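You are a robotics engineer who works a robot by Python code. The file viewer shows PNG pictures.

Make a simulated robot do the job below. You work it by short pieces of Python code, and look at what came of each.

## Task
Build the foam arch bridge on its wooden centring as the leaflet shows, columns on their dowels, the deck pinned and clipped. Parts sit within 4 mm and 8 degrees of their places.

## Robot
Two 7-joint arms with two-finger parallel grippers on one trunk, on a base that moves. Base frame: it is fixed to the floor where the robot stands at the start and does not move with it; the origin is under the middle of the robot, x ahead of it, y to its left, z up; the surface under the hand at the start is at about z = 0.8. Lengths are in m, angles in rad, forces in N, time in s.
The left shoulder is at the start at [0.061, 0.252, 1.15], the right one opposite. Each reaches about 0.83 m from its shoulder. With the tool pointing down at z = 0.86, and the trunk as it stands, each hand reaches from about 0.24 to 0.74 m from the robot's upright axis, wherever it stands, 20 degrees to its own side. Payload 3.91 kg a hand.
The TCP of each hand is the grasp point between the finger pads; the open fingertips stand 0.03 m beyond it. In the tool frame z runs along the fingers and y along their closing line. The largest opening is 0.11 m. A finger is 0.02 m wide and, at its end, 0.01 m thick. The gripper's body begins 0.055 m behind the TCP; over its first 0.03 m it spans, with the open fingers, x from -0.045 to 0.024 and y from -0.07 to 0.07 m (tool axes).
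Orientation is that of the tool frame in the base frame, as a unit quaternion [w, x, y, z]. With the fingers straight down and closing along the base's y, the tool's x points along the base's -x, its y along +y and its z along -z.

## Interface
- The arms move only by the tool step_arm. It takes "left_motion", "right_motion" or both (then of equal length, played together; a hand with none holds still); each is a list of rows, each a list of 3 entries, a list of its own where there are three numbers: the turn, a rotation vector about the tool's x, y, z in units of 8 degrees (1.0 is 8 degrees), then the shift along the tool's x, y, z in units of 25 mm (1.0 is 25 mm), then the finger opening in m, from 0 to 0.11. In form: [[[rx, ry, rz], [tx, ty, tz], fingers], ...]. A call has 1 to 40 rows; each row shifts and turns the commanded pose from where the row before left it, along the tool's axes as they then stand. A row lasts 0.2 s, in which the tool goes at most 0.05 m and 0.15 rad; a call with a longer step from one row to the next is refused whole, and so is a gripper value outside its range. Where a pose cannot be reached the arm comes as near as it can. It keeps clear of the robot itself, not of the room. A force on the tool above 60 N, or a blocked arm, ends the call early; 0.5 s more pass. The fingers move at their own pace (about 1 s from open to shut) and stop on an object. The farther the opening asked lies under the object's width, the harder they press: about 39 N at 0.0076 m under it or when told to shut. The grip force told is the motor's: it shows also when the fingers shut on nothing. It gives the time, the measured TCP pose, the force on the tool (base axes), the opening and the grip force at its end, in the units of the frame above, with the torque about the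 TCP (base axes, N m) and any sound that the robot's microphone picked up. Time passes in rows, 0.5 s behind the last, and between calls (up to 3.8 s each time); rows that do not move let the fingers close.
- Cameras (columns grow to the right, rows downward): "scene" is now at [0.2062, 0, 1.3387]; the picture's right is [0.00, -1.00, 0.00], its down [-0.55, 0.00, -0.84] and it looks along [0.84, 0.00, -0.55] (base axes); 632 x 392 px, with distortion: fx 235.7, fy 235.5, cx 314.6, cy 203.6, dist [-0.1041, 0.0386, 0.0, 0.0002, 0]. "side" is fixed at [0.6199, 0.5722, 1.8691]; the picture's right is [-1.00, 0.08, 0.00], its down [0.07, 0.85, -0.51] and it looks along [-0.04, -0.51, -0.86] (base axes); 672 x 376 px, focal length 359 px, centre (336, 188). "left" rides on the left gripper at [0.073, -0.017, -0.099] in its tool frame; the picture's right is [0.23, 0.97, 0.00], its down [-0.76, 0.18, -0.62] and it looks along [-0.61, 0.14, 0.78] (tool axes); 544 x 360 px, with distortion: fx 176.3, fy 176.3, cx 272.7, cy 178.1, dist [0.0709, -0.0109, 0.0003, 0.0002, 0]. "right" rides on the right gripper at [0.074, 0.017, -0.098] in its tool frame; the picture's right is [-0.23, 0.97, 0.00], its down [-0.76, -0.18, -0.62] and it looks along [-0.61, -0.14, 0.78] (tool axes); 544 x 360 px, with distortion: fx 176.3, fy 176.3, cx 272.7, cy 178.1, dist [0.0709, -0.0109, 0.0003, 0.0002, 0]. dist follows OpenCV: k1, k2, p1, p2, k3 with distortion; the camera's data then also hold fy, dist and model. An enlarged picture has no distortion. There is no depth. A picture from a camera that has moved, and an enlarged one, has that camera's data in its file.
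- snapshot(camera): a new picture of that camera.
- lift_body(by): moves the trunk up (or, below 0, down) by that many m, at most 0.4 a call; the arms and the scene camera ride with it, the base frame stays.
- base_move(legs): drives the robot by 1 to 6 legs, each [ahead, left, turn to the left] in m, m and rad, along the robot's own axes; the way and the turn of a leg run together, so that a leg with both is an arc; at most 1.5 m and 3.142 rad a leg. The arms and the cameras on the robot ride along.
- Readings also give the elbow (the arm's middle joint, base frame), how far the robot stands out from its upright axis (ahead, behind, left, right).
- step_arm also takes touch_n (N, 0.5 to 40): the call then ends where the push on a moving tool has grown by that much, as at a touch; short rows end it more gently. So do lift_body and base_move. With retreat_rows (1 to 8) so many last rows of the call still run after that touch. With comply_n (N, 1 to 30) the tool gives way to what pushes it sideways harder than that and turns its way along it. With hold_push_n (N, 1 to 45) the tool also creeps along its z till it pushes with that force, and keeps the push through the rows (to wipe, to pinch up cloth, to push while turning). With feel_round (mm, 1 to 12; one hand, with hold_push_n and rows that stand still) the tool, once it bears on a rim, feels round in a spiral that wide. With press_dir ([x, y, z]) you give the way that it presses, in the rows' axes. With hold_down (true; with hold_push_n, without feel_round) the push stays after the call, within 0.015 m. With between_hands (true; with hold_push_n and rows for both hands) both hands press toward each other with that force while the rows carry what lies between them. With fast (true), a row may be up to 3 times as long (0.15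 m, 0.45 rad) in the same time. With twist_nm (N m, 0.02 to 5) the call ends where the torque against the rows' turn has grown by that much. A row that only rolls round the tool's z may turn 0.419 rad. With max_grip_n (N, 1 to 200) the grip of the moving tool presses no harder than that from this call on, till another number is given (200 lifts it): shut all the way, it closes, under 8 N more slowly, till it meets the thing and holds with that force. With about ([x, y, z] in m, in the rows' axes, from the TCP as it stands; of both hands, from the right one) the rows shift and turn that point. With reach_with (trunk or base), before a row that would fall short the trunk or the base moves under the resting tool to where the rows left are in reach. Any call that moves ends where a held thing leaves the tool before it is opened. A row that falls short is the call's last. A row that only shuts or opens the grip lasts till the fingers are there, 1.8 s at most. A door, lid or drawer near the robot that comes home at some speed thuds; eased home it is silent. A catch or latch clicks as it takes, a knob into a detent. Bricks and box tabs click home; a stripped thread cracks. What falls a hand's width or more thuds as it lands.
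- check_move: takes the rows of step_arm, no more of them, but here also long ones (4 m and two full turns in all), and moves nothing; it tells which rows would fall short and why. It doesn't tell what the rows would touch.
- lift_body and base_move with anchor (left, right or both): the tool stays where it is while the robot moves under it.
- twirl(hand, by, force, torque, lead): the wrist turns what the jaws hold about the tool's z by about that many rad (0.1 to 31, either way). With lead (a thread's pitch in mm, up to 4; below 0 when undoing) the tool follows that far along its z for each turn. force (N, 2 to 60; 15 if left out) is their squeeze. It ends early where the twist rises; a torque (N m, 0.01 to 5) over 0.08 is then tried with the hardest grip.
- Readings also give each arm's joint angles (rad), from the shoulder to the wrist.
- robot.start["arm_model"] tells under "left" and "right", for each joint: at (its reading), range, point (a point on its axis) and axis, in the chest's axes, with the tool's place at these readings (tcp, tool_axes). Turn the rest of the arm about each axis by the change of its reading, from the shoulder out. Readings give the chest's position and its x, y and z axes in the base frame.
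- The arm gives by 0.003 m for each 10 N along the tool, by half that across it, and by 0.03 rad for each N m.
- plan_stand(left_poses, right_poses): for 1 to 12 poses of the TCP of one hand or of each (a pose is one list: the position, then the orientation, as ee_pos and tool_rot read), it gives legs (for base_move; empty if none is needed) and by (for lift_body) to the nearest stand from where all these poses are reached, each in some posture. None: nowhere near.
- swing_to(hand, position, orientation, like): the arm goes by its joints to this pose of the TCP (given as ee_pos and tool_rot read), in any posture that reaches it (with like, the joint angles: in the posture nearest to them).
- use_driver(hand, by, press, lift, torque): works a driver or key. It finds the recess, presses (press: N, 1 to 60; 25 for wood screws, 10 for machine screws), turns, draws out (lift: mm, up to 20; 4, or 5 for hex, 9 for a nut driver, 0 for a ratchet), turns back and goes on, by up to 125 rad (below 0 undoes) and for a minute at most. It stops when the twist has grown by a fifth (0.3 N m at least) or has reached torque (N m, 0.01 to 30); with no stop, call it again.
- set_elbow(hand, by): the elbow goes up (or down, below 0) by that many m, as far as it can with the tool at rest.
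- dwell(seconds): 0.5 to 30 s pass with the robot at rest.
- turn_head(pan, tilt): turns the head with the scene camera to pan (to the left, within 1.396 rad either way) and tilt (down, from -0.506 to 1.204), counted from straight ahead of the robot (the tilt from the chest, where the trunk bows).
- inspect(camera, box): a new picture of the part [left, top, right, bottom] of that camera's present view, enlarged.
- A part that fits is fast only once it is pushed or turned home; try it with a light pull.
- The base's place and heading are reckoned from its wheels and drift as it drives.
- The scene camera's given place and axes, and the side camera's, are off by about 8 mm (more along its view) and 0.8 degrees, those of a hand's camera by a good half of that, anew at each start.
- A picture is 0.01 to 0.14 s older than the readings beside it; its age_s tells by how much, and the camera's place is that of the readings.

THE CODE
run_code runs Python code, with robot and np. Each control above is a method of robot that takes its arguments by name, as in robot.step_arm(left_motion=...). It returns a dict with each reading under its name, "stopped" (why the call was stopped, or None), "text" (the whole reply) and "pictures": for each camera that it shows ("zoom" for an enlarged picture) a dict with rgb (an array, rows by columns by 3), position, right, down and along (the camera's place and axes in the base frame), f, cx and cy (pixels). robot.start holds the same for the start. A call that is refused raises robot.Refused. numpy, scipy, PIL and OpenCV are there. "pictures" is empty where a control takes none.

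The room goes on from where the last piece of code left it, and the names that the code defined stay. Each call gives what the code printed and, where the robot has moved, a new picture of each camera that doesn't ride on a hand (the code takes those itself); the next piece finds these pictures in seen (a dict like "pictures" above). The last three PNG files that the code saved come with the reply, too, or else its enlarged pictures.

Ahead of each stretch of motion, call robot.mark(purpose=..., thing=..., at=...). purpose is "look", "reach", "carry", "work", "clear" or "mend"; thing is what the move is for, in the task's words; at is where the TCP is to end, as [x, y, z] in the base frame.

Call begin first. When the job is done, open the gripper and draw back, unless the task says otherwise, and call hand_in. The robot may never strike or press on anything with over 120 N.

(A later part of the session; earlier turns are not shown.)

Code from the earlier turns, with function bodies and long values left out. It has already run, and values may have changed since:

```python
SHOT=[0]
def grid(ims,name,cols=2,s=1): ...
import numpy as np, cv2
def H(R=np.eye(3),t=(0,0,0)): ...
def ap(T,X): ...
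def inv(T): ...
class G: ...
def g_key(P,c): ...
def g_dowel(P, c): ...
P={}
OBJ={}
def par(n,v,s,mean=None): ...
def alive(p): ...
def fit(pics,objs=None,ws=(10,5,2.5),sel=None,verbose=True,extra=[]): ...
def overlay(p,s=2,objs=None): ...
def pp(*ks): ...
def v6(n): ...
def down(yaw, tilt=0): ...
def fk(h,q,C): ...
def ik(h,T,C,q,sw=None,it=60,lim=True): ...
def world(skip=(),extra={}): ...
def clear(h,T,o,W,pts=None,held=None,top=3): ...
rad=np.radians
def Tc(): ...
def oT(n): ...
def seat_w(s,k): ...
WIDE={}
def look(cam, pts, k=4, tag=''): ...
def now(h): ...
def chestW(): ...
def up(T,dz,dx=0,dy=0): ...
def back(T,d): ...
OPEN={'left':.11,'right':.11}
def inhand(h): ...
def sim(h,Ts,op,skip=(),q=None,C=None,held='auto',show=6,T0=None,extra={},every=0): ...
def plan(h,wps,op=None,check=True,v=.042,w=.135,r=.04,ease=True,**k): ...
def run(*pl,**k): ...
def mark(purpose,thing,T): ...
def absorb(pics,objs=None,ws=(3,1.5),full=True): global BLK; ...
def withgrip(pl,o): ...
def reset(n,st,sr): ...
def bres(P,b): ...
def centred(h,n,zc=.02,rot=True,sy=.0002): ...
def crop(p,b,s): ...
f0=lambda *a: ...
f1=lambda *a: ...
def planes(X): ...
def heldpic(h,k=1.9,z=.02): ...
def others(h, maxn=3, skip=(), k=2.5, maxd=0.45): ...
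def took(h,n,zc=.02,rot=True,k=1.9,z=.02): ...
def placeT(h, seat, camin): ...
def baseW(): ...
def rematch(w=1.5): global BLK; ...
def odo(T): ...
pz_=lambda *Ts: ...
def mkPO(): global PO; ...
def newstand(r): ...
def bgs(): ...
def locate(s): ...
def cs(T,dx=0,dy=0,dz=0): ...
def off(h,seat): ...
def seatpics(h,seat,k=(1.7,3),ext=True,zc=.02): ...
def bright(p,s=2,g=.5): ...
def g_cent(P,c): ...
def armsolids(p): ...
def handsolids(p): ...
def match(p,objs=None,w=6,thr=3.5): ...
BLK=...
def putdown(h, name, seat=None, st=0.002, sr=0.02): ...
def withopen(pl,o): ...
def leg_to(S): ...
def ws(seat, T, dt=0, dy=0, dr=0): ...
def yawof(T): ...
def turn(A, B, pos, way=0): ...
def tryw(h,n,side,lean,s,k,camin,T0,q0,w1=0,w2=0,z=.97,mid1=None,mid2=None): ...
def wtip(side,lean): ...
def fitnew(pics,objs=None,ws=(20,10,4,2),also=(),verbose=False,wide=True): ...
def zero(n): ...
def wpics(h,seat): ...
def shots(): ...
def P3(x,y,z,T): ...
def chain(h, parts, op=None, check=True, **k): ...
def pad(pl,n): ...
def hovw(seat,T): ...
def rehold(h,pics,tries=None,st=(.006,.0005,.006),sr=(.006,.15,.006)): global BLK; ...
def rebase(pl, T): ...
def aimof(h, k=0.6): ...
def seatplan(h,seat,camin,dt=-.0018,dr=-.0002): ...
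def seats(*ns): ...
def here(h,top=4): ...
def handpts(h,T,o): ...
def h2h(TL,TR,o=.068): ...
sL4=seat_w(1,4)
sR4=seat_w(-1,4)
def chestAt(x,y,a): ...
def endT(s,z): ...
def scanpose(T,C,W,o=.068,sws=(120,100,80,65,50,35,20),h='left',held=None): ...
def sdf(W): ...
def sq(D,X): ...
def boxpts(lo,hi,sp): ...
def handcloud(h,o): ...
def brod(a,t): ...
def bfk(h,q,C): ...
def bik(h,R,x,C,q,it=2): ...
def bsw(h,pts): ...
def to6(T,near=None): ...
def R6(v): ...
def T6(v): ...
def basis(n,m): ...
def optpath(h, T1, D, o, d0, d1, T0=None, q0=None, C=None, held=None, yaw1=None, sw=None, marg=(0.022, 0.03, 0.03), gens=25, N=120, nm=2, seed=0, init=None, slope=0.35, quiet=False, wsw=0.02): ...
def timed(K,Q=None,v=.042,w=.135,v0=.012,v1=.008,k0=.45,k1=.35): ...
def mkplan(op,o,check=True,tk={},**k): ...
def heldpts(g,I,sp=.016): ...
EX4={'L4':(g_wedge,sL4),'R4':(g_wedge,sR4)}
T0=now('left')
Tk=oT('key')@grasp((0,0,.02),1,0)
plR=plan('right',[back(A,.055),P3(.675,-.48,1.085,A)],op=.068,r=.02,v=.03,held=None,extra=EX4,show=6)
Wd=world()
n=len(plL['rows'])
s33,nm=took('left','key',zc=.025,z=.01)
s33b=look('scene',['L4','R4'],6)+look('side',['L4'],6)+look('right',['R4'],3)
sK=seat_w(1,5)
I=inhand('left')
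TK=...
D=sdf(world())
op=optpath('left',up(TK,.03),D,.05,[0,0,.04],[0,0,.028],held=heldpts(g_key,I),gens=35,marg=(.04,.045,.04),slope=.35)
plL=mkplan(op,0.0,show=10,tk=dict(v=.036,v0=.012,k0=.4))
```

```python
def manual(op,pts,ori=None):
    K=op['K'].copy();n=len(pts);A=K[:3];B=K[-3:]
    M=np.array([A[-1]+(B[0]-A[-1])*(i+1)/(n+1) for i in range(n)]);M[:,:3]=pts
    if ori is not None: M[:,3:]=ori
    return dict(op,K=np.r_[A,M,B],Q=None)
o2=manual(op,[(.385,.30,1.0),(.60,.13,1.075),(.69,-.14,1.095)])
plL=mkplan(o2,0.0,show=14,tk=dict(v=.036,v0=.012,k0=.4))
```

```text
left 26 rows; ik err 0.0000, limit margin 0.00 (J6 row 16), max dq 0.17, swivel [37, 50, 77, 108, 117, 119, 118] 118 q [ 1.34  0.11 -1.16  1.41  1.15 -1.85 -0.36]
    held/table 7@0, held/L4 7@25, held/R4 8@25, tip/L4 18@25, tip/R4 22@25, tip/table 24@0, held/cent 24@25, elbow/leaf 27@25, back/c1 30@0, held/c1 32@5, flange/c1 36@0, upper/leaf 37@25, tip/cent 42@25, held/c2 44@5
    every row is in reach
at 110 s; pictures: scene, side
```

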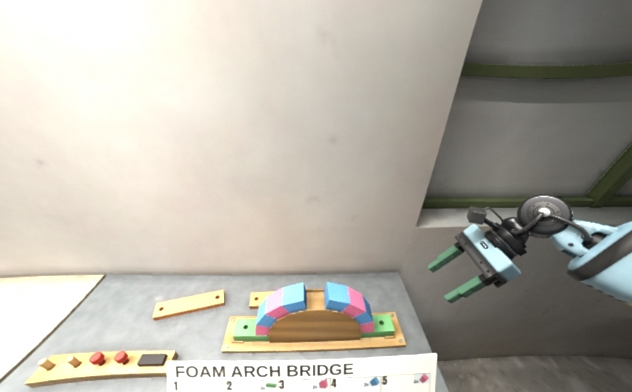

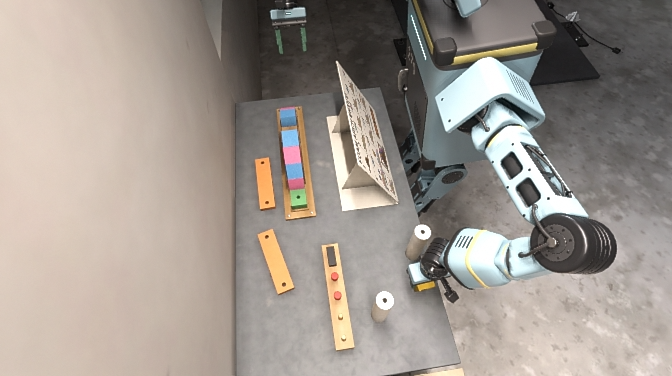

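```python
plL=mkplan(op,0.0,show=14,tk=dict(v=.036,v0=.012,k0=.4))
sim('left',[up(TK,.015),TK],0.0,q=op['q'],T0=up(TK,.03),show=14)
mark('carry','yellow keystone',TK)
r=run(plL)
s34=wpics('left',sK)
fitnew(s34,also=('keyh',));off('left',sK);print(np.round(v6('keyh')*1000,1),np.round(v6('sh%dleft'%SHOT[0])*1000,1))
grid([overlay(p,1.2) for p in s34],'a.png')
```

```text
left 27 rows; ik err 0.0000, limit margin 0.17 (J6 row 22), max dq 0.19, swivel [37, 45, 64, 89, 110, 114, 113] 113 q [ 1.4   0.14 -1.25  1.41  1.23 -1.79 -0.33]
    held/table 7@0, held/L4 7@26, held/R4 8@26, tip/L4 18@26, tip/R4 22@26, tip/table 24@0, held/cent 24@26, back/c1 30@0, held/c2 31@6, flange/c1 36@0, held/c1 38@0, held/leaf 40@14, tip/cent 42@26, fin/c2 43@6
    every row is in reach
left 2 rows; ik err 0.0000, limit margin 0.22 (J6 row 0), max dq 0.02, swivel [114, 114] 114 q [ 1.35  0.14 -1.26  1.4   1.18 -1.75 -0.35]
    held/cent 0@1, held/L4 2@1, held/R4 2@1, tip/L4 12@1, tip/cent 12@1, tip/R4 16@1, elbow/leaf 28@1, upper/leaf 38@1, held/L3 44@0
left t 115.9 at [ 0.7049 -0.2049  1.0352] F [-0.4, -0.6, 0.0] M [-0.01, 0.0, -0.01] open 0.0493 grip 18.8 q [ 1.48  0.15 -1.36  1.42  1.32 -1.71 -0.3 ] sw 106
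["left joints allow a turn about the tool's z of: [2.618, -3.316]", 'stops so far: 1']
   off aim (tool mm, deg) [-1.  -1.5 -0.8] [-0.39  0.18  0.02]
fit 2643 med 0.21 {'R4': (81, 0.32), 'R2': (64, 0.22), 'R3': (67, 0.3), 'R1': (12, 0.1), 'cent': (598, 0.24), 'L4': (521, 0.26), 'L2': (64, 0.27), 'keyh': (398, 0.93), 'd1': (618, 0.06), 'L3': (220, 0.36)}
part vs seat: mm [-0.13  0.96 31.84] deg [-0.29 -2.02 -0.11]
[  1.6   2.6   0.    3.3 -32.8   2.8] [-0.7  0.7 -1.   1.3  0.7  0.2]
at 116 s; pictures: scene, side, a.png
```

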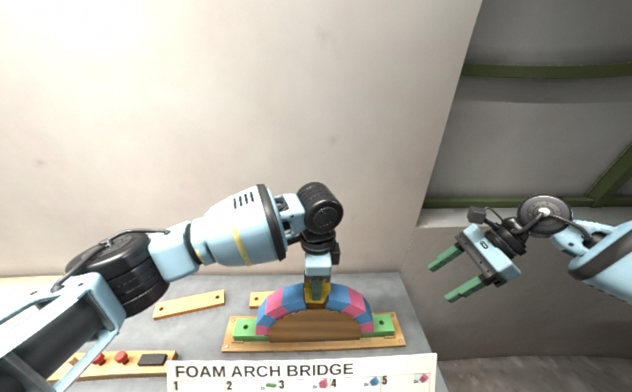

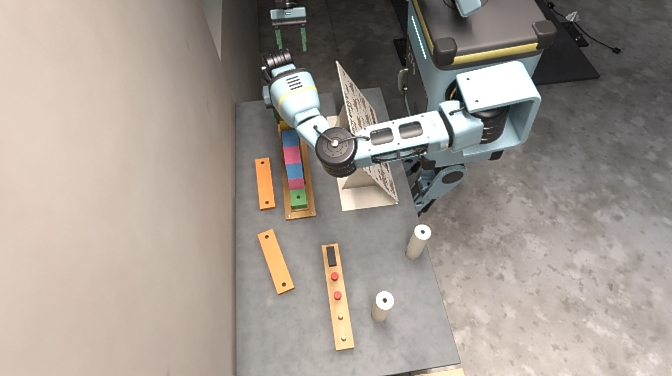

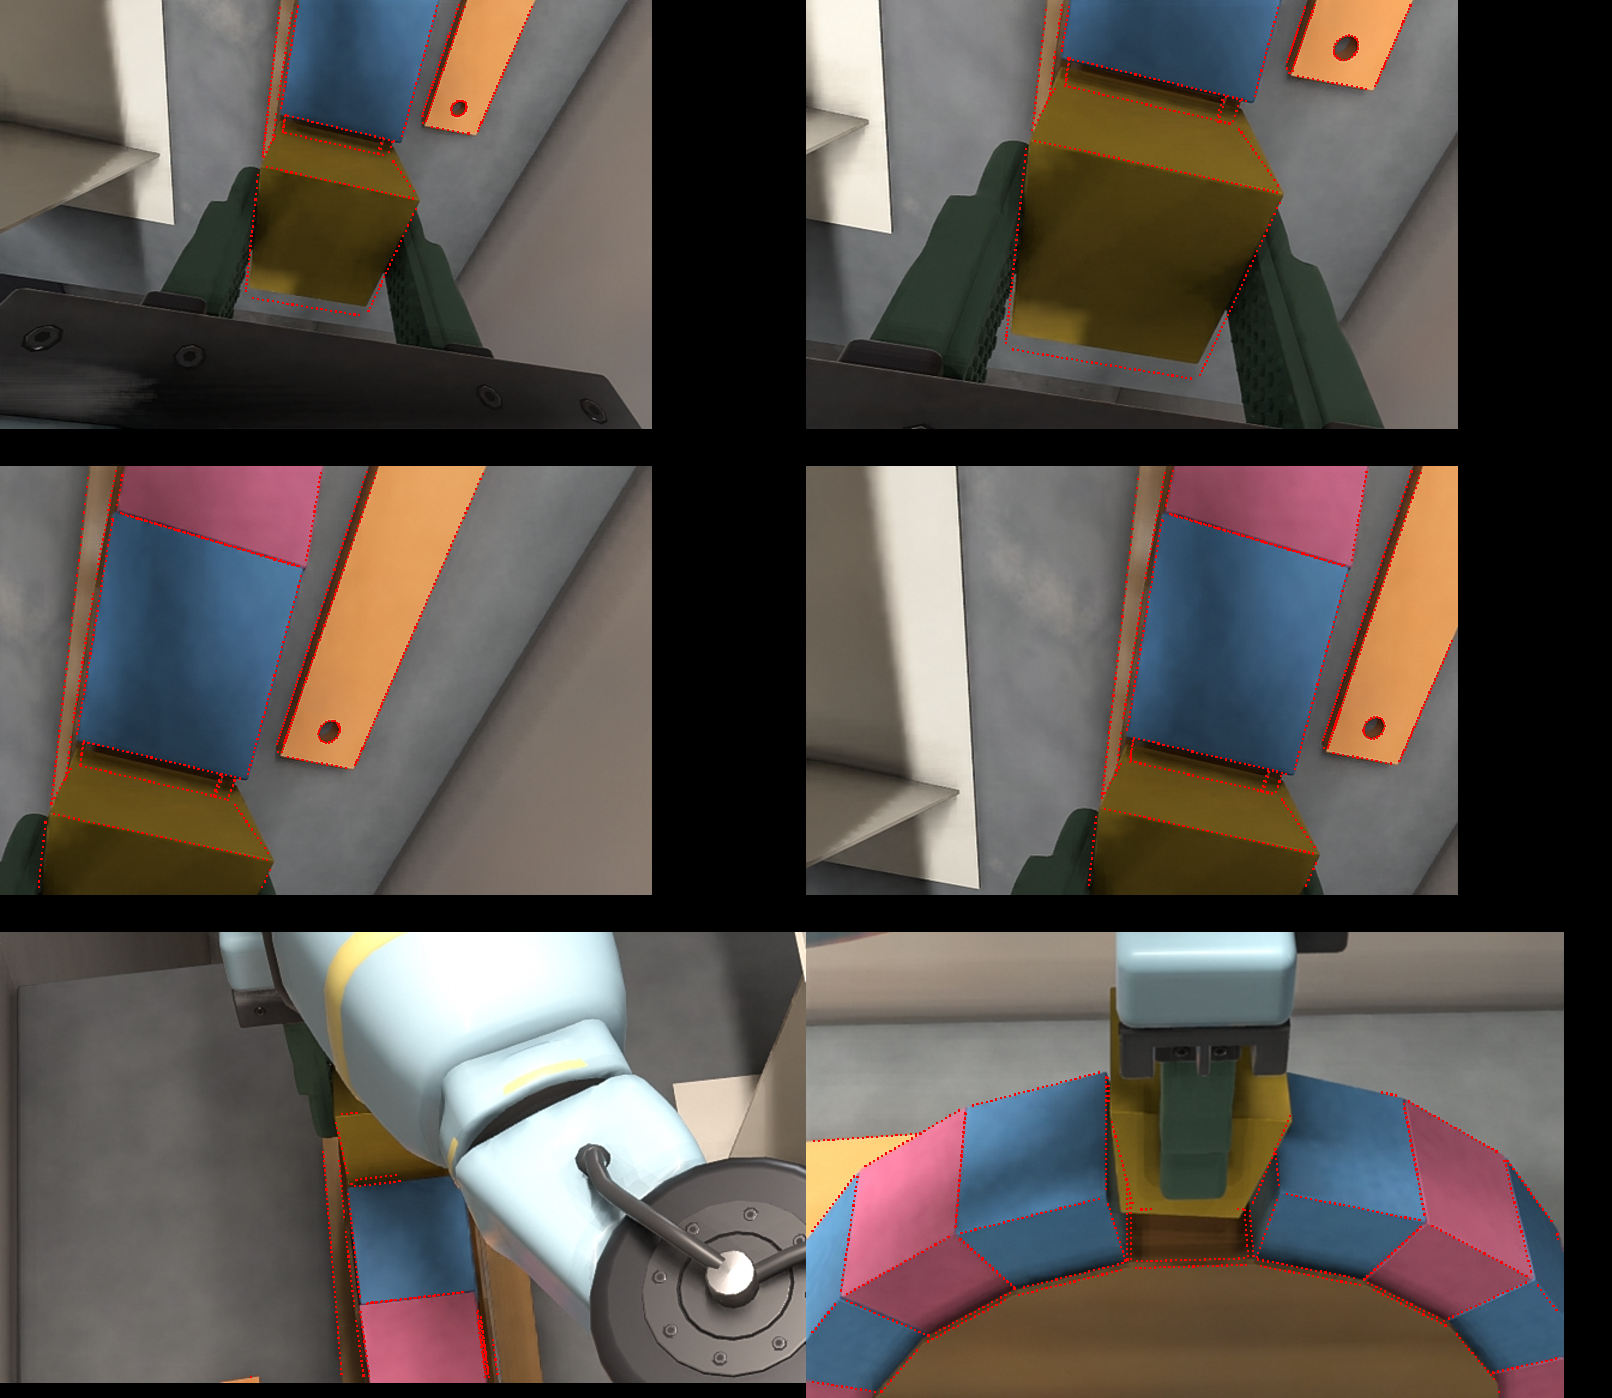

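```python
for i,v in enumerate([.0001,.0021,-.0001,.0005,-.0013,.0065]): P['keyh.%d'%i]=v
bg=[m for m in alive(s34[0]) if not OBJ[m].get('held')]
fitnew(s34,bg,ws=(6,3,1.5))
nm=rehold('left',s34,tries=[np.array([x,0,z,0,a,0]) for x,z,a in((0,0,0),(.003,0,-.08),(.004,0,-.12),(0.002,-.002,-.05),(.002,-.002,0))])
off('left',sK);print(np.round(inhand('left'),4))
grid([overlay(p,1.2) for p in s34[:2]+s34[4:]],'a.png')
```

```text
fit 2234 med 0.21 {'R4': (79, 0.31), 'R3': (67, 0.27), 'R1': (12, 0.09), 'cent': (598, 0.3), 'L4': (521, 0.36), 'L2': (64, 0.27), 'R2': (53, 0.2), 'd1': (619, 0.08), 'L3': (221, 0.3)}
289 429 [  3.2   0.3  -2.4   5.  -78.1  -0.6]
446 528 [   6.2    0.3   -2.5    5.8 -125.2   -2.9]
446 529 [   6.2    0.3   -2.5    5.8 -125.2   -3. ]
448 529 [   6.2    0.3   -2.4    5.7 -125.2   -2.9]
447 529 [   6.2    0.3   -2.4    5.8 -125.2   -3. ]
part vs seat: mm [ 4.35  0.83 28.86] deg [-0.15 -7.43 -0.04]
[[ 0.9918 -0.0009 -0.1277  0.0043]
 [-0.0009 -1.      0.0004 -0.0001]
 [-0.1277 -0.0003 -0.9918  0.0498]
 [ 0.      0.      0.      1.    ]]
at 116 s; pictures: a.png
```

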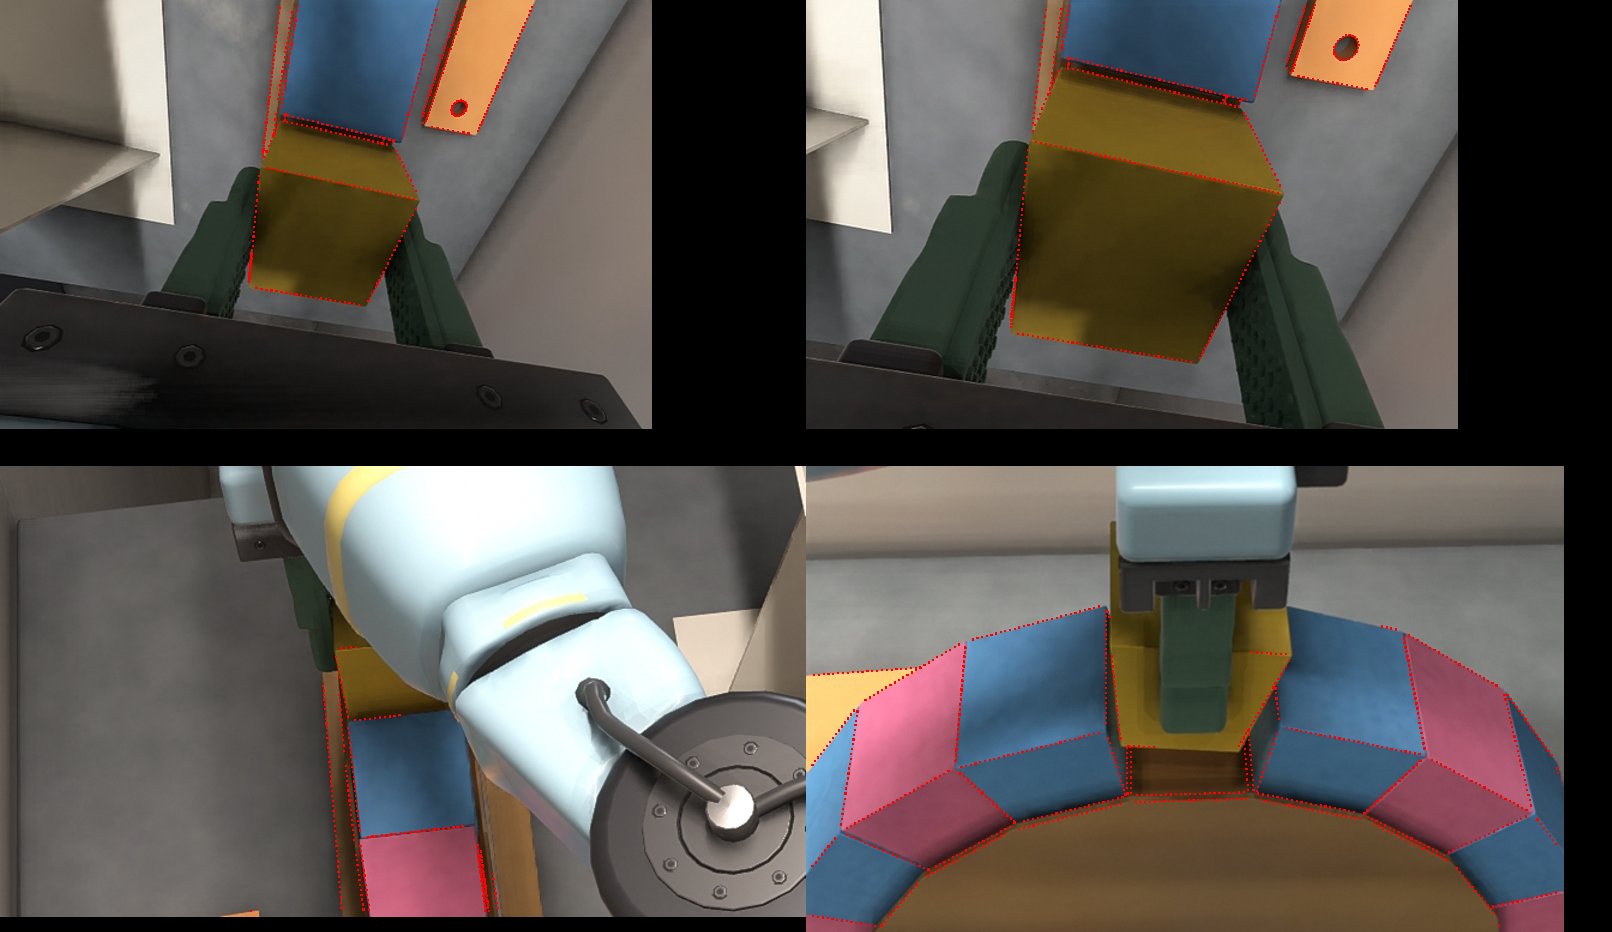

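```python
BLK.append(centred('left',nm,zc=.035));absorb(s34,ws=(2,1.5));seats('L3','L4','R3','R4');sK=seat_w(1,5);off('left',sK)
print({n:round(float(np.median(np.abs(np.concatenate([bres(P,b) for b in BLK if b['n']==n and b['p'].get('shot')==SHOT[0] and 'I' in b])))),2) for n in('L4','L3','R4','cent','d1',nm)})
TK=placeT('left',sK,False);print(np.round(TK,3))
plL=plan('left',[up(TK,.013),up(TK,-.0012)],v=.006,w=.04,r=.003,ease=False,show=10);print(len(plL['rows']))
```

```text
n 110964 par 659 med 0.159 <1px 0.968
n 110953 par 659 med 0.159 <1px 0.968
L3 [ 0.8 -0.4  0.3] [-0.3  0.1 -0. ] | L4 [1.1 0.3 0.2] [-0.3  0.  -0.1] | R3 [ 0.8 -0.4  0.4] [0.2 0.1 0. ] | R4 [ 1.7 -0.2  0.1] [ 0.3 -0.2  0.1] | 
part vs seat: mm [ 4.32  0.91 28.81] deg [-0.18 -7.33 -0.07]
{'L4': 0.29, 'L3': 0.22, 'R4': 0.26, 'cent': 0.28, 'd1': 0.08, 'keyhx': 0.26}
[[-0.051  0.999  0.007  0.706]
 [ 0.991  0.051 -0.126 -0.204]
 [-0.126  0.    -0.992  1.007]
 [ 0.     0.     0.     1.   ]]
left 6 rows; ik err 0.0000, limit margin 0.32 (J6 row 0), max dq 0.03, swivel [106, 107, 107, 108, 108, 108] 108 q [ 1.4   0.22 -1.34  1.46  1.3  -1.57 -0.33]
    held/cent -1@5, held/L4 1@5, held/R4 2@5, tip/cent 12@5, tip/R4 13@5, tip/L4 15@5, held/L3 41@0, held/R3 41@5
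    every row is in reach
6
at 116 s; pictures: scene, side
```

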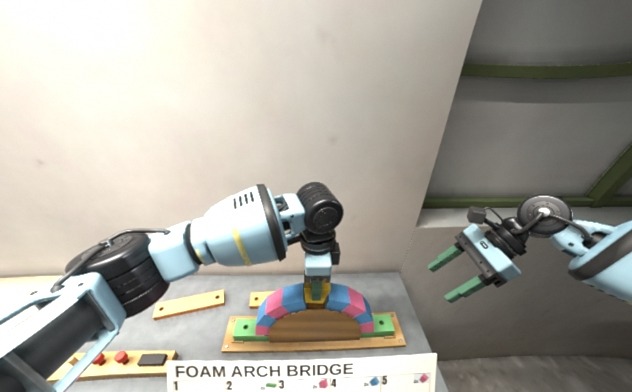

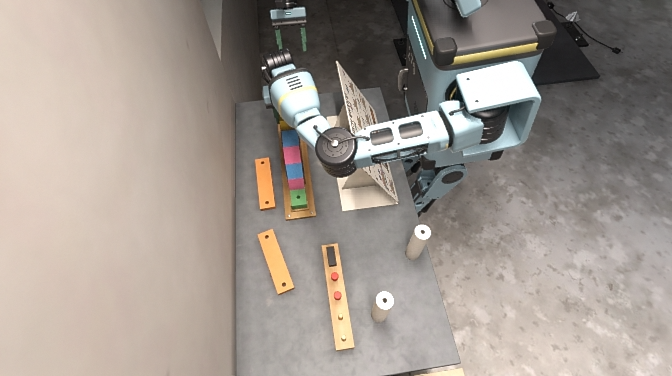

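```python
plL=plan('left',[up(TK,.016),up(TK,-.0012)],v=.005,w=.04,r=.003,ease=False,check=False)
r=run(plL,touch_n=12)
s35=wpics('left',sK)
fitnew(s35,also=(nm,));off('left',sK);print(np.round(v6(nm)*1000,1),np.round(v6('sh%dleft'%SHOT[0])*1000,1))
grid([overlay(p,1.2) for p in s35[:2]+s35[4:]],'a.png')
```

```text
left t 117.6 at [ 0.7057 -0.2023  1.0077] F [0.5, -0.2, 3.3] M [0.07, -0.1, 0.01] open 0.0493 grip 18.1 q [ 1.41  0.22 -1.35  1.46  1.31 -1.57 -0.33] sw 107
["left joints allow a turn about the tool's z of: [2.618, -3.491]", 'stops so far: 1']
   off aim (tool mm, deg) [ 1.1 -0.7 -2. ] [0.12 0.07 0.14]
fit 2669 med 0.21 {'keyhx': (353, 0.19), 'R4': (119, 0.28), 'R1': (12, 0.05), 'cent': (521, 0.24), 'R3': (99, 0.4), 'L2': (64, 0.26), 'L4': (596, 0.39), 'R2': (64, 0.22), 'd1': (632, 0.08), 'L3': (209, 0.38)}
part vs seat: mm [0.02 0.32 0.51] deg [ 0.1   0.31 -0.04]
[   5.6    0.2   -2.5    4.1 -117.2   -1.7] [-0.9  0.5  0.3  1.1 -0.2 -0.7]
at 118 s; pictures: scene, side, a.png
```

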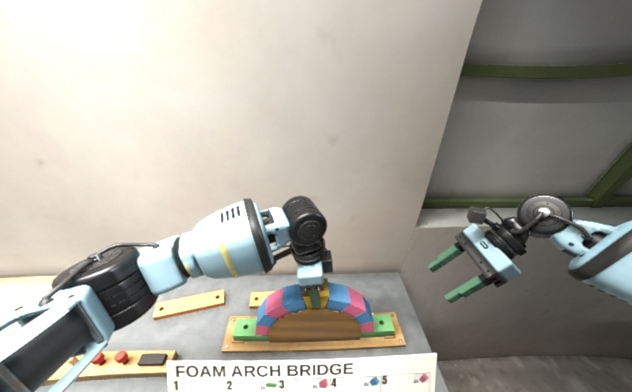

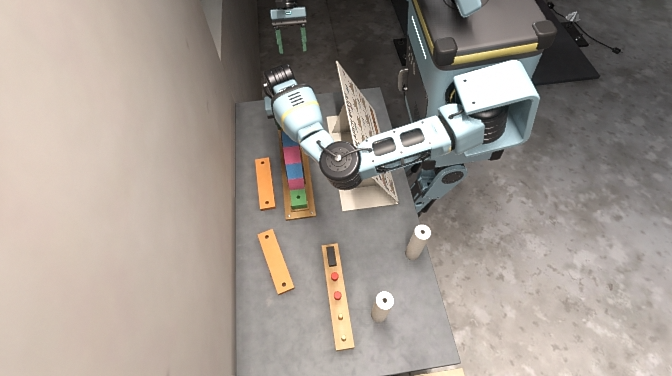

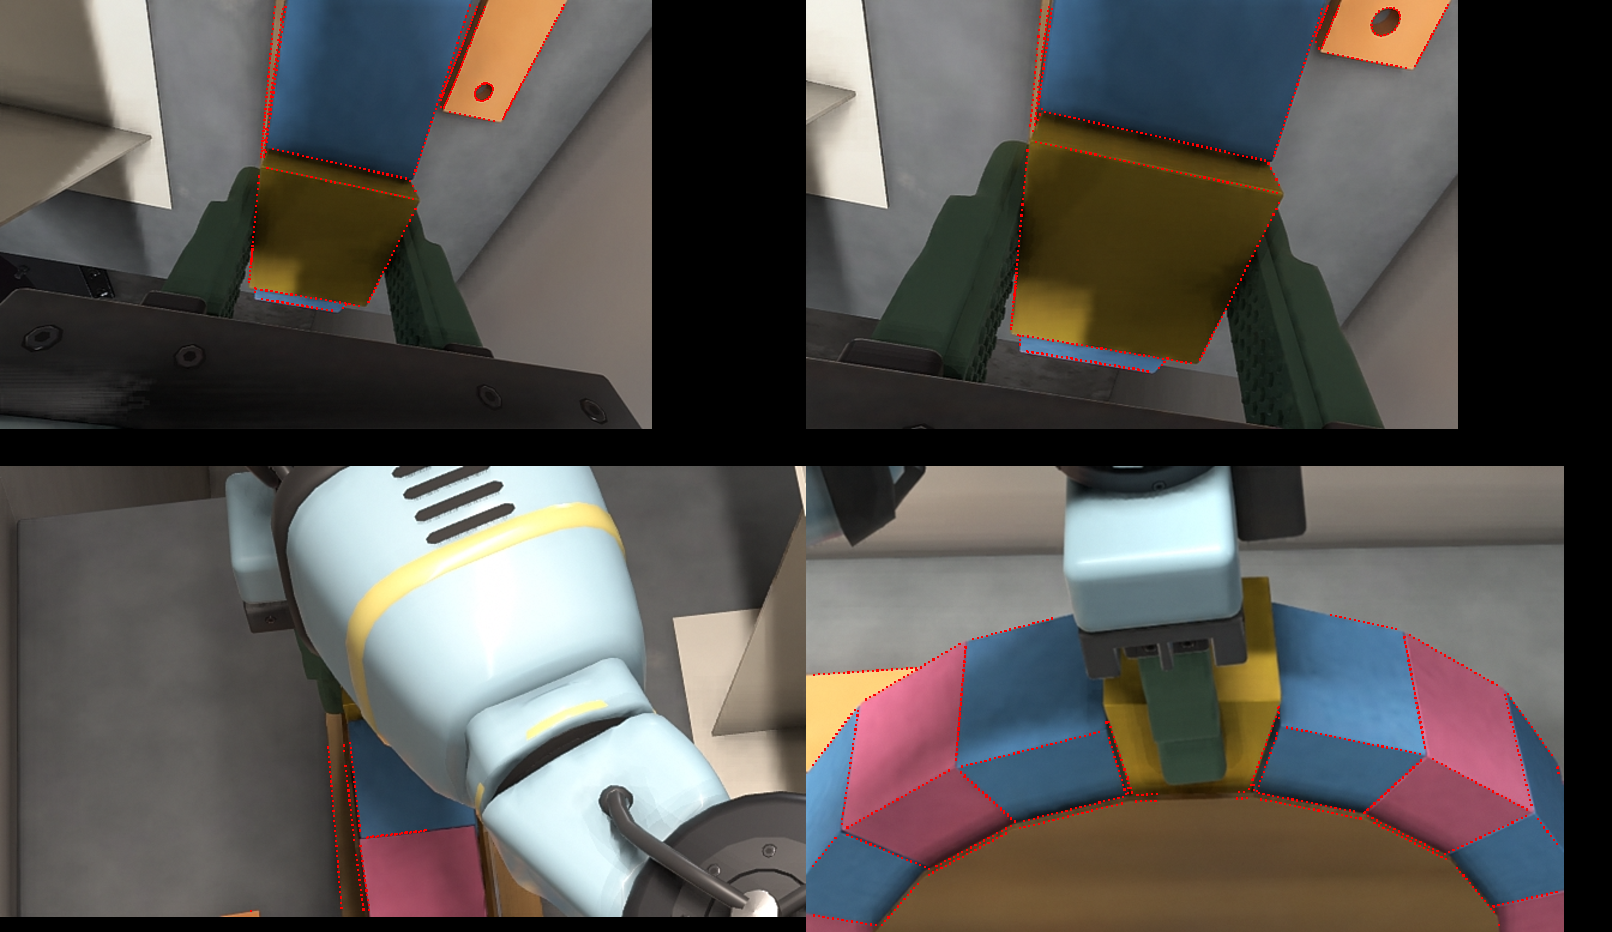

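```python
absorb(s35,ws=(1.5,));off('left',sK)
print(P['wl'],P['pl'],P['lpl'],P['lpr'],np.round(oT('w1')[:3,3],4),np.round(oT('w2')[:3,3],4),yawof(oT('rack')))
def vert(x,yaw,lean=0): 
    R=down(rad(yaw),rad(lean));return H(R,np.array(x)-R[:,2]*.03)   # fingertip middle at x
def hole(n): return ap(oT(n),[P['ax'],0,P['ah']])
print(hole('aL'),hole('aR'),ap(inv(Tc()),hole('aL')),ap(inv(Tc()),hole('aR')))
EXK={'K':(g_key,sK)};D=sdf(world((),EXK));Dw=sdf(world(('w1',),EXK))
T0=now('left')
for yaw in(93,110):
    Tw=vert(oT('w1')[:3,3]-[0,0,.015],yaw)
    op=optpath('left',up(Tw,.03),D,.068,-T0[:3,2]*.04,[0,0,.025],gens=25,marg=(.04,.04,.04));print(np.round(op['K'],3))
    print(clear('left',Tw,.035,world(),fk('left',ik('left',Tw,chestW(),op['q'])[0],chestW())[1],top=6))
    I=inv(Tw)@oT('w1')
    for y2 in(93,110):
        Tp=vert(hole('aL')+[0,0,.054-.015+.008],y2)
        op2=optpath('left',Tp,Dw,.012,[0,0,.035],[0,0,.02],T0=Tw,q0=op['q'],held=heldpts(g_dowel,I),gens=12)
        Ts=up(Tp,-.008-.0295);print(clear('left',Ts,.03,world((),EXK),fk('left',ik('left',Ts,chestW(),op2['q'])[0],chestW())[1],top=6))
```

```text
n 113606 par 671 med 0.16 <1px 0.968
part vs seat: mm [0.33 0.4  0.47] deg [ 0.17  0.09 -0.1 ]
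0.04998226332422968 0.04998858723403241 0.014 0.0055 [0.5959 0.3675 0.8587] [0.5926 0.4226 0.8587] 93.2011618561234
[ 0.6965 -0.0212  0.8435] [ 0.7164 -0.3901  0.8435] [0.1849 0.0005 0.0415] [-0.1846 -0.0004  0.0415]
cost 20.0 {'pen': 0.0, 'rows': 16.72, 'len': 0.67, 'turn': 0.13, 'sw': 75.69, 'mg': 0.33, 'arm': 57.46, 'armend': 70.3, 'body': 25.0} q [ 1.06  1.43 -1.35  1.55  1.49 -1.16 -1.39]
[[ 0.706 -0.203  1.007  1.62   0.125  0.003]
 [ 0.706 -0.2    1.034  1.62   0.125  0.003]
 [ 0.706 -0.197  1.06   1.62   0.125  0.003]
 [ 0.701 -0.028  1.063  1.622  0.086 -0.001]
 [ 0.661  0.177  0.999  1.621  0.037  0.003]
 [ 0.596  0.367  0.937  1.623  0.     0.   ]
 [ 0.596  0.367  0.92   1.623  0.     0.   ]
 [ 0.596  0.367  0.904  1.623  0.     0.   ]]
[(11, 'tip1', 'w1'), (16, 'tip-1', 'rack'), (27, 'body', 'c2'), (37, 'tip1', 'n2'), (42, 'tip-1', 'table'), (42, 'tip-1', 'w2')]
cost 21.8 {'pen': 7.5, 'rows': 11.96, 'len': 0.48, 'turn': 0.02, 'sw': 101.82, 'mg': 0.45, 'arm': 53.83, 'armend': 59.22, 'body': 24.98} q [ 1.25  0.63 -1.38  1.65  1.2  -1.52 -0.52]
[(9, 'tip-1', 'aL'), (18, 'back', 'L2'), (20, 'back', 'L3'), (20, 'tip-1', 'L1'), (26, 'fin1', 'L2'), (32, 'body', 'L2')]
cost 22.5 {'pen': 7.5, 'rows': 11.94, 'len': 0.48, 'turn': 0.3, 'sw': 102.54, 'mg': 0.44, 'arm': 53.83, 'armend': 58.32, 'body': 24.98} q [ 1.24  0.62 -1.36  1.65  1.19 -1.53 -0.23]
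[(9, 'tip-1', 'aL'), (13, 'tip-1', 'L1'), (13, 'back', 'L2'), (15, 'back', 'L3'), (17, 'fin-1', 'L2'), (24, 'body', 'L2')]
cost 20.4 {'pen': 0.0, 'rows': 16.68, 'len': 0.67, 'turn': 0.33, 'sw': 75.81, 'mg': 0.32, 'arm': 57.46, 'armend': 70.3, 'body': 20.06} q [ 1.06  1.42 -1.34  1.55  1.48 -1.17 -1.09]
[[ 0.706 -0.203  1.007  1.62   0.125  0.003]
 [ 0.706 -0.2    1.034  1.62   0.125  0.003]
 [ 0.706 -0.197  1.06   1.62   0.125  0.003]
 [ 0.695 -0.032  1.063  1.721  0.083 -0.001]
 [ 0.65   0.169  1.     1.821  0.041  0.004]
 [ 0.596  0.367  0.937  1.92   0.     0.   ]
 [ 0.596  0.367  0.92   1.92   0.     0.   ]
 [ 0.596  0.367  0.904  1.92   0.     0.   ]]
[(11, 'tip1', 'w1'), (16, 'tip-1', 'rack'), (22, 'body', 'c2'), (31, 'tip-1', 'n2'), (36, 'tip1', 'w2'), (42, 'tip-1', 'table')]
cost 22.7 {'pen': 7.75, 'rows': 11.93, 'len': 0.48, 'turn': 0.3, 'sw': 101.67, 'mg': 0.45, 'arm': 53.83, 'armend': 59.4, 'body': 20.09} q [ 1.25  0.63 -1.38  1.65  1.2  -1.52 -0.52]
[(9, 'tip-1', 'aL'), (18, 'back', 'L2'), (20, 'back', 'L3'), (20, 'tip-1', 'L1'), (26, 'fin1', 'L2'), (32, 'body', 'L2')]
cost 22.1 {'pen': 7.76, 'rows': 11.95, 'len': 0.48, 'turn': 0.03, 'sw': 102.28, 'mg': 0.44, 'arm': 53.83, 'armend': 58.64, 'body': 20.09} q [ 1.24  0.63 -1.37  1.65  1.2  -1.52 -0.22]
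[(9, 'tip-1', 'aL'), (13, 'tip-1', 'L1'), (13, 'back', 'L2'), (15, 'back', 'L3'), (17, 'fin-1', 'L2'), (24, 'body', 'L2')]
at 118 s; pictures: none, as the robot has not moved
```

```python
Tw=vert(oT('w1')[:3,3]-[0,0,.015],93)
op=optpath('left',up(Tw,.028),D,.068,-T0[:3,2]*.04,[0,0,.025],gens=25,marg=(.045,.04,.04))
def opens(o0,o1,n): return lambda Ts:[o0 if i<n else o1 for i in range(len(Ts))]
plL=mkplan(op,opens(.068,.032,5),held=None,extra=EXK,show=10,tk=dict(v=.04,v0=.01,k0=.35))
putdown('left','K',sK)
mark('clear','yellow keystone',back(T0,.04))
r=robot.step_arm(left_motion=[[[0,0,0],[0,0,0],.068]]);OPEN.update(left=.068)
mark('reach','first dowel',Tw)
r=run(plL)
s36=look('left',['w1'],3)+look('left',[oT('w1')[:3,3]-[0,0,.012],oT('w2')[:3,3]-[0,0,.012]],6)+others('left',2,k=2.2)
fitnew(s36,ws=(12,6,3,2),also=('w1','w2'));print(np.round(v6('sh%dleft'%SHOT[0])*1000,1),np.round(ap(inv(now('left')),oT('w1')[:3,3])*1000,2))
s36b=look('scene',['K'],6)+look('side',['K'],6);fitnew(s36b,ws=(6,3,1.5),also=('K',));seats('K')
grid([overlay(p,1.2) for p in [WIDE[SHOT[0]]['left']]+s36],'a.png');grid([overlay(p,1.2) for p in s36b],'b.png')
```

```text
cost 19.9 {'pen': 0.0, 'rows': 16.72, 'len': 0.67, 'turn': 0.13, 'sw': 75.55, 'mg': 0.32, 'arm': 57.46, 'armend': 69.03, 'body': 24.99} q [ 1.06  1.42 -1.35  1.55  1.48 -1.16 -1.39]
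left 21 rows; ik err 0.0000, limit margin 0.32 (J6 row 5), max dq 0.10, swivel [107, 106, 104, 100, 93, 84, 77] 75 q [ 1.06  1.42 -1.35  1.55  1.48 -1.16 -1.39]
    tip/K 9@0, tip/w1 16@20, tip/L4 18@0, tip/R4 18@0, tip/cent 20@0, body/c2 27@19, tip/n2 38@20, tip/w2 43@20, tip/rack 44@20, tip/L3 53@4
    every row is in reach
left t 122.8 at [0.595  0.3687 0.8966] F [-0.1, 0.5, 0.5] M [-0.01, -0.03, -0.02] open 0.0326 grip 0.0 q [ 1.    1.41 -1.28  1.53  1.48 -1.16 -1.4 ] sw 76
["left joints allow a turn about the tool's z of: [1.571, -4.363]", 'stops so far: 1']
   off aim (tool mm, deg) [ 1.3 -0.9  5.1] [ 0.13 -0.16 -0.03]
fit 795 med 0.16 {'c2': (260, 0.13), 'n2': (63, 0.3), 'n1': (6, 0.14), 'rack': (248, 0.09), 'w2': (86, 0.46), 'w1': (119, 0.44), 'd2': (13, 0.14)}
[-0.2 -0.4  0.3 -0.6  0.2 -0.6] [-1.53  1.29 37.63]
fit 1482 med 0.23 {'R4': (138, 0.21), 'K': (204, 0.16), 'aR': (11, 0.42), 'R1': (12, 0.22), 'cent': (556, 0.24), 'R3': (97, 0.3), 'L2': (64, 0.22), 'L4': (177, 0.24), 'R2': (91, 0.21), 'd1': (18, 0.05), 'L3': (114, 0.25)}
K [-0.1 -0.   0.1] [-0.5  0.  -0.1] |
at 123 s; pictures: scene, side, a.png, b.png
```

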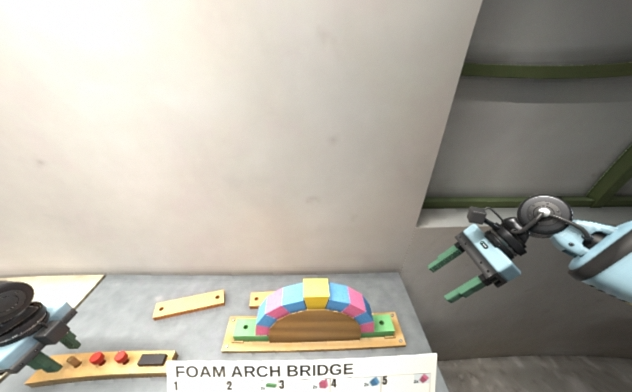

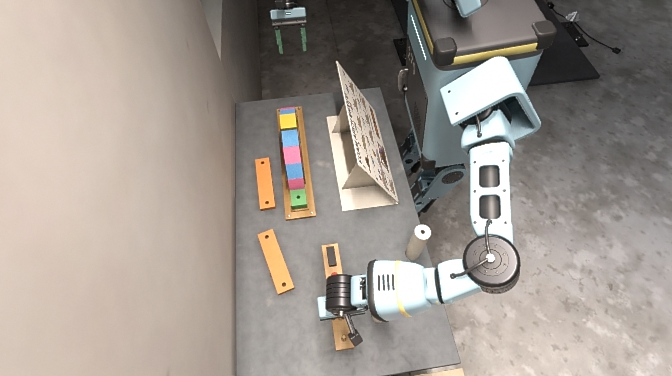

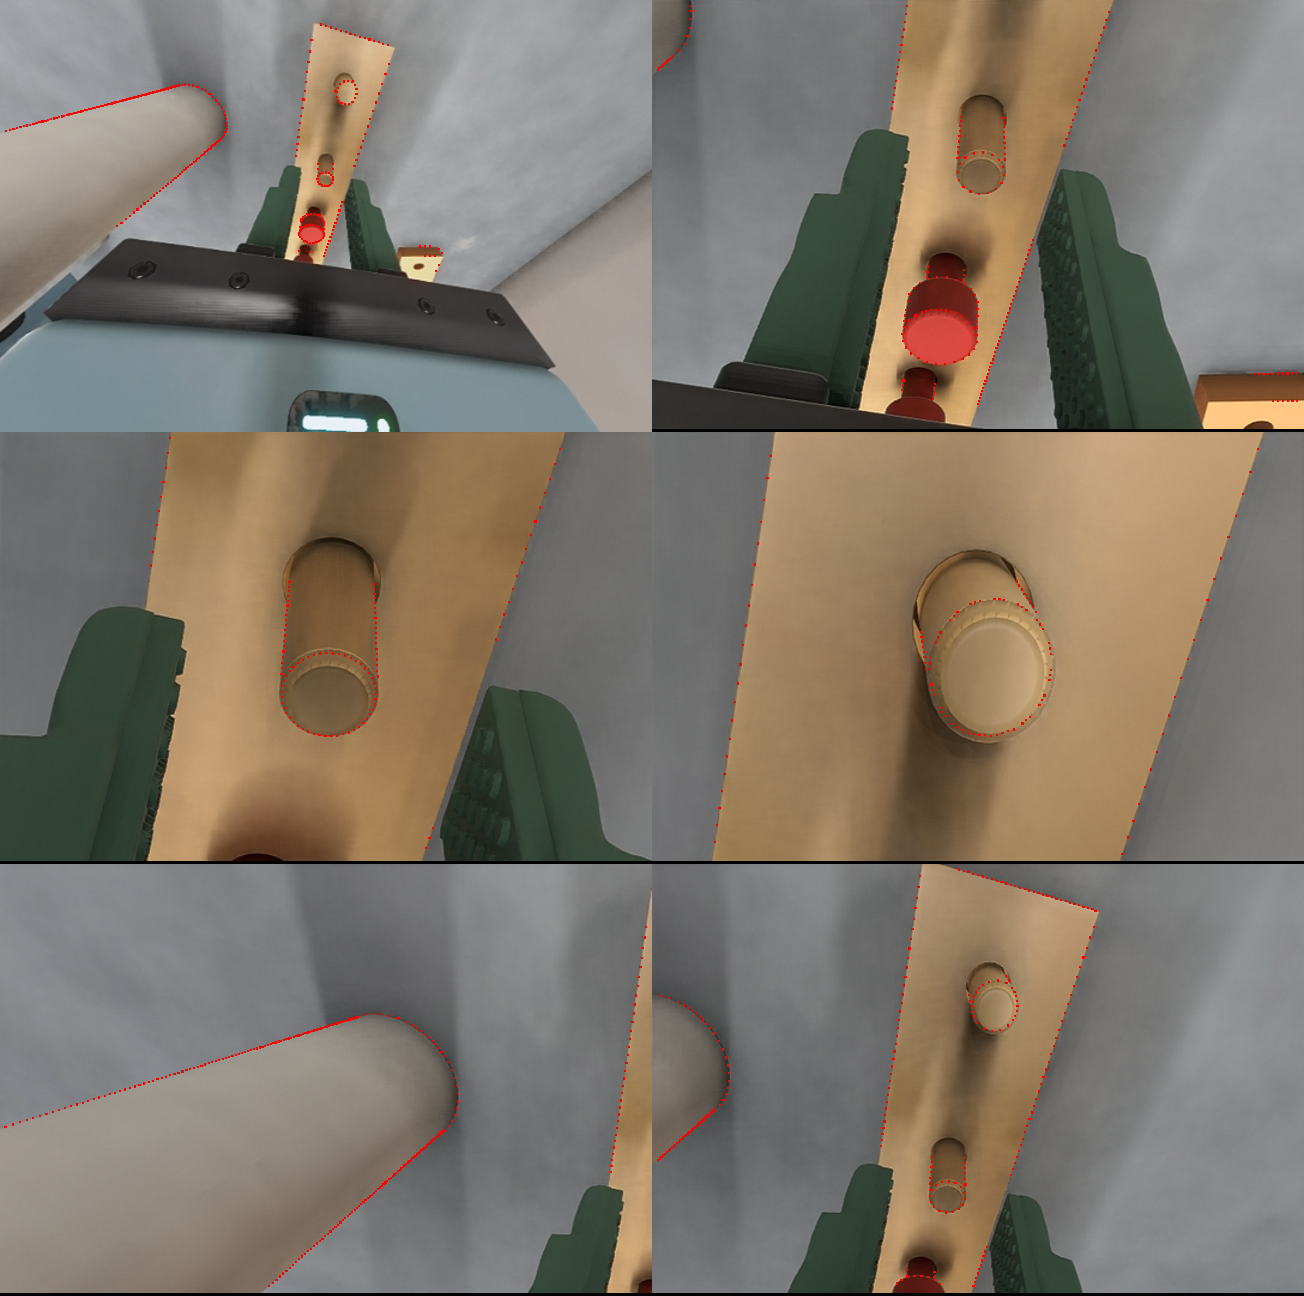

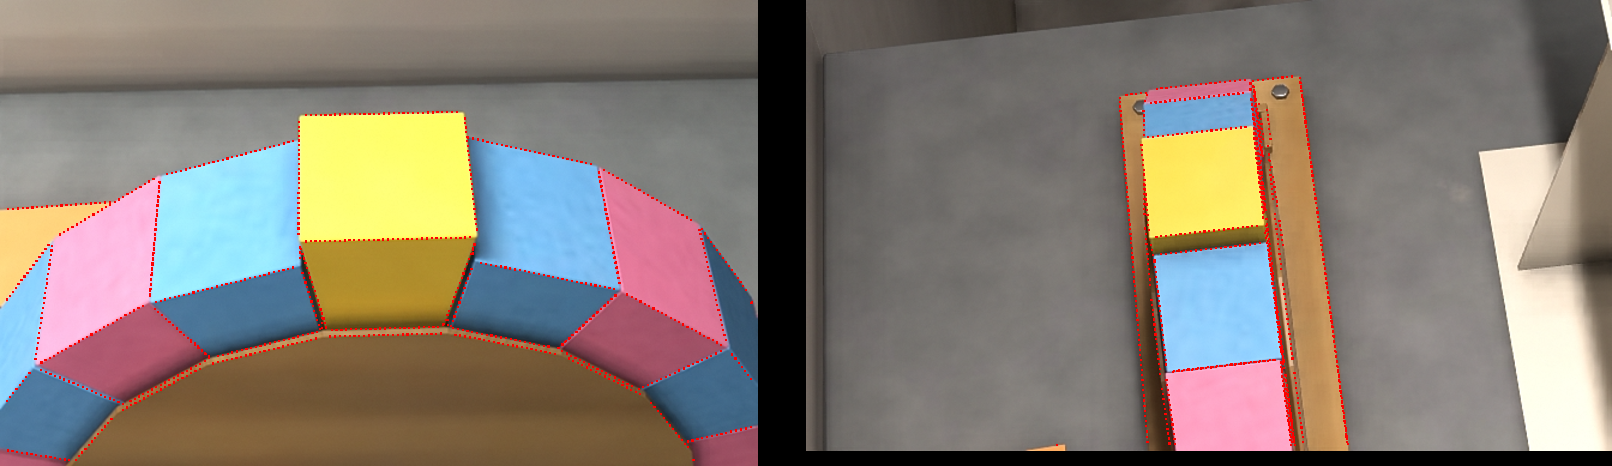

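```python
absorb(s36b,ws=(1.5,))
print({n:np.round(ap(inv(oT('rack')),oT(n)[:3,3]),4) for n in('w2','w1','n2','n1','clip')})
par('wc',.0013,.0005);par('wr2',.0047,.0005);par('wr',.006,.0002);par('wl',.054,.004)
def g_dowel(P,c):
    g=G();r=P['wr'];L=P['wl'];ch=P['wc']
    g.cyl(0,0,-L+ch,-ch,r,c,top=True,bottom=True,m0=.001,m1=.001,n=24);g.circ(0,0,0,P['wr2'],24);g.circ(0,0,-L,P['wr2'],24)
    g.S=[g.ring(0,0,-L,P['wr2'],24)+g.ring(0,0,-L+ch,r,24)+g.ring(0,0,-ch,r,24)+g.ring(0,0,0,P['wr2'],24)];return g
par('pc',.001,.0005);par('pr2',.01,.0005);par('pr',.011,.0003);par('ph',.016,.002);par('pl',.056,.004);par('psr',.006,.0002)
def g_pin(P,c):
    g=G();r=P['pr'];ch=P['pc'];h=P['ph'];L=P['pl'];sr=P['psr']
    g.cyl(0,0,-h,-ch,r,c,top=True,bottom=True,m0=.001,m1=.001);g.circ(0,0,0,P['pr2'],32)
    g.S=[g.ring(0,0,-h,r,32)+g.ring(0,0,-ch,r,32)+g.ring(0,0,0,P['pr2'],32)]
    g.cyl(0,0,-L+.0013,-h,sr,c,top=False,bottom=True,m0=.001,n=24);g.circ(0,0,-L,sr-.0013,24);return g
x0=ap(inv(oT('rack')),oT('w2')[:3,3])[0];par('rx0',x0,.002);par('rdx',-.055*np.sign(x0),.0005);par('rhr',.0066,.0005)
def g_rack(P,c):
    g=G();g.box(-P['rl']/2,P['rl']/2,-P['rw']/2,P['rw']/2,0,P['rh'])
    for k in range(4): g.circ(P['rx0']+k*P['rdx'],0,P['rh'],P['rhr'])
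    return g
for n in('w1','w2'): OBJ[n]['g']=g_dowel
for n in('n1','n2'): OBJ[n]['g']=g_pin
OBJ['rack']['g']=g_rack
BLK=[b for b in BLK if b['n'] not in('w1','w2','n1','n2')]
pics=s36+look('left',[oT('n2')[:3,3]-[0,0,.012]],6)+look('side',['n1'],6)+look('scene',['n1'],6)
b=fit(pics+s33[1:],['w1','w2','n1','n2','rack'],ws=(6,3,2),sel=lambda k:k.split('.')[0] in('w1','w2','n1','n2','wc','wr2','wr','wtop','pc','pr2','pr','ph','ptop','rx0','rdx','rhr'))
absorb(pics+s33[1:],ws=(2,1.5))
pp('wc','wr2','wr','wtop','pc','pr2','pr','ph','ptop','psr','rx0','rdx','rhr','rh')
print({n:np.round(ap(inv(oT('rack')),oT(n)[:3,3]),4) for n in('w2','w1','n2','n1','clip')})
print(np.round(ap(inv(now('left')),oT('w1')[:3,3])*1000,2))
grid([overlay(p,1.4) for p in [pics[1],pics[2],pics[5],s33[1]]],'a.png')
```

```text
n 115087 par 683 med 0.16 <1px 0.968
{'w2': array([0.1255, 0.    , 0.0567]), 'w1': array([ 0.0702, -0.0001,  0.0567]), 'n2': array([ 0.015 , -0.    ,  0.0589]), 'n1': array([-0.04  , -0.    ,  0.0589]), 'clip': array([-0.1081, -0.0003,  0.0255])}
n 2528 par 20 med 0.254 <1px 0.84
n 2502 par 20 med 0.231 <1px 0.904
n 2487 par 20 med 0.223 <1px 0.932
n 116071 par 693 med 0.16 <1px 0.967
n 116053 par 693 med 0.16 <1px 0.967
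wc=0.0018(0.0001)  wr2=0.0047(0.0000)  wr=0.0060(0.0000)  wtop=0.0585(0.0002)  pc=0.0009(0.0001)  pr2=0.0103(0.0000)  pr=0.0109(0.0000)  ph=0.0157(0.0001)  ptop=0.0594(0.0001)  psr=0.0060(0.0000)  rx0=0.1251(0.0001)  rdx=-0.0550(0.0000)  rhr=0.0068(0.0000)  rh=0.0256(0.0000)
{'w2': array([0.1255, 0.0004, 0.0585]), 'w1': array([ 0.0699, -0.    ,  0.0585]), 'n2': array([0.0151, 0.    , 0.0594]), 'n1': array([-0.04  , -0.    ,  0.0594]), 'clip': array([-0.1081, -0.0003,  0.0256])}
[-1.3   1.21 35.74]
at 123 s; pictures: a.png
```

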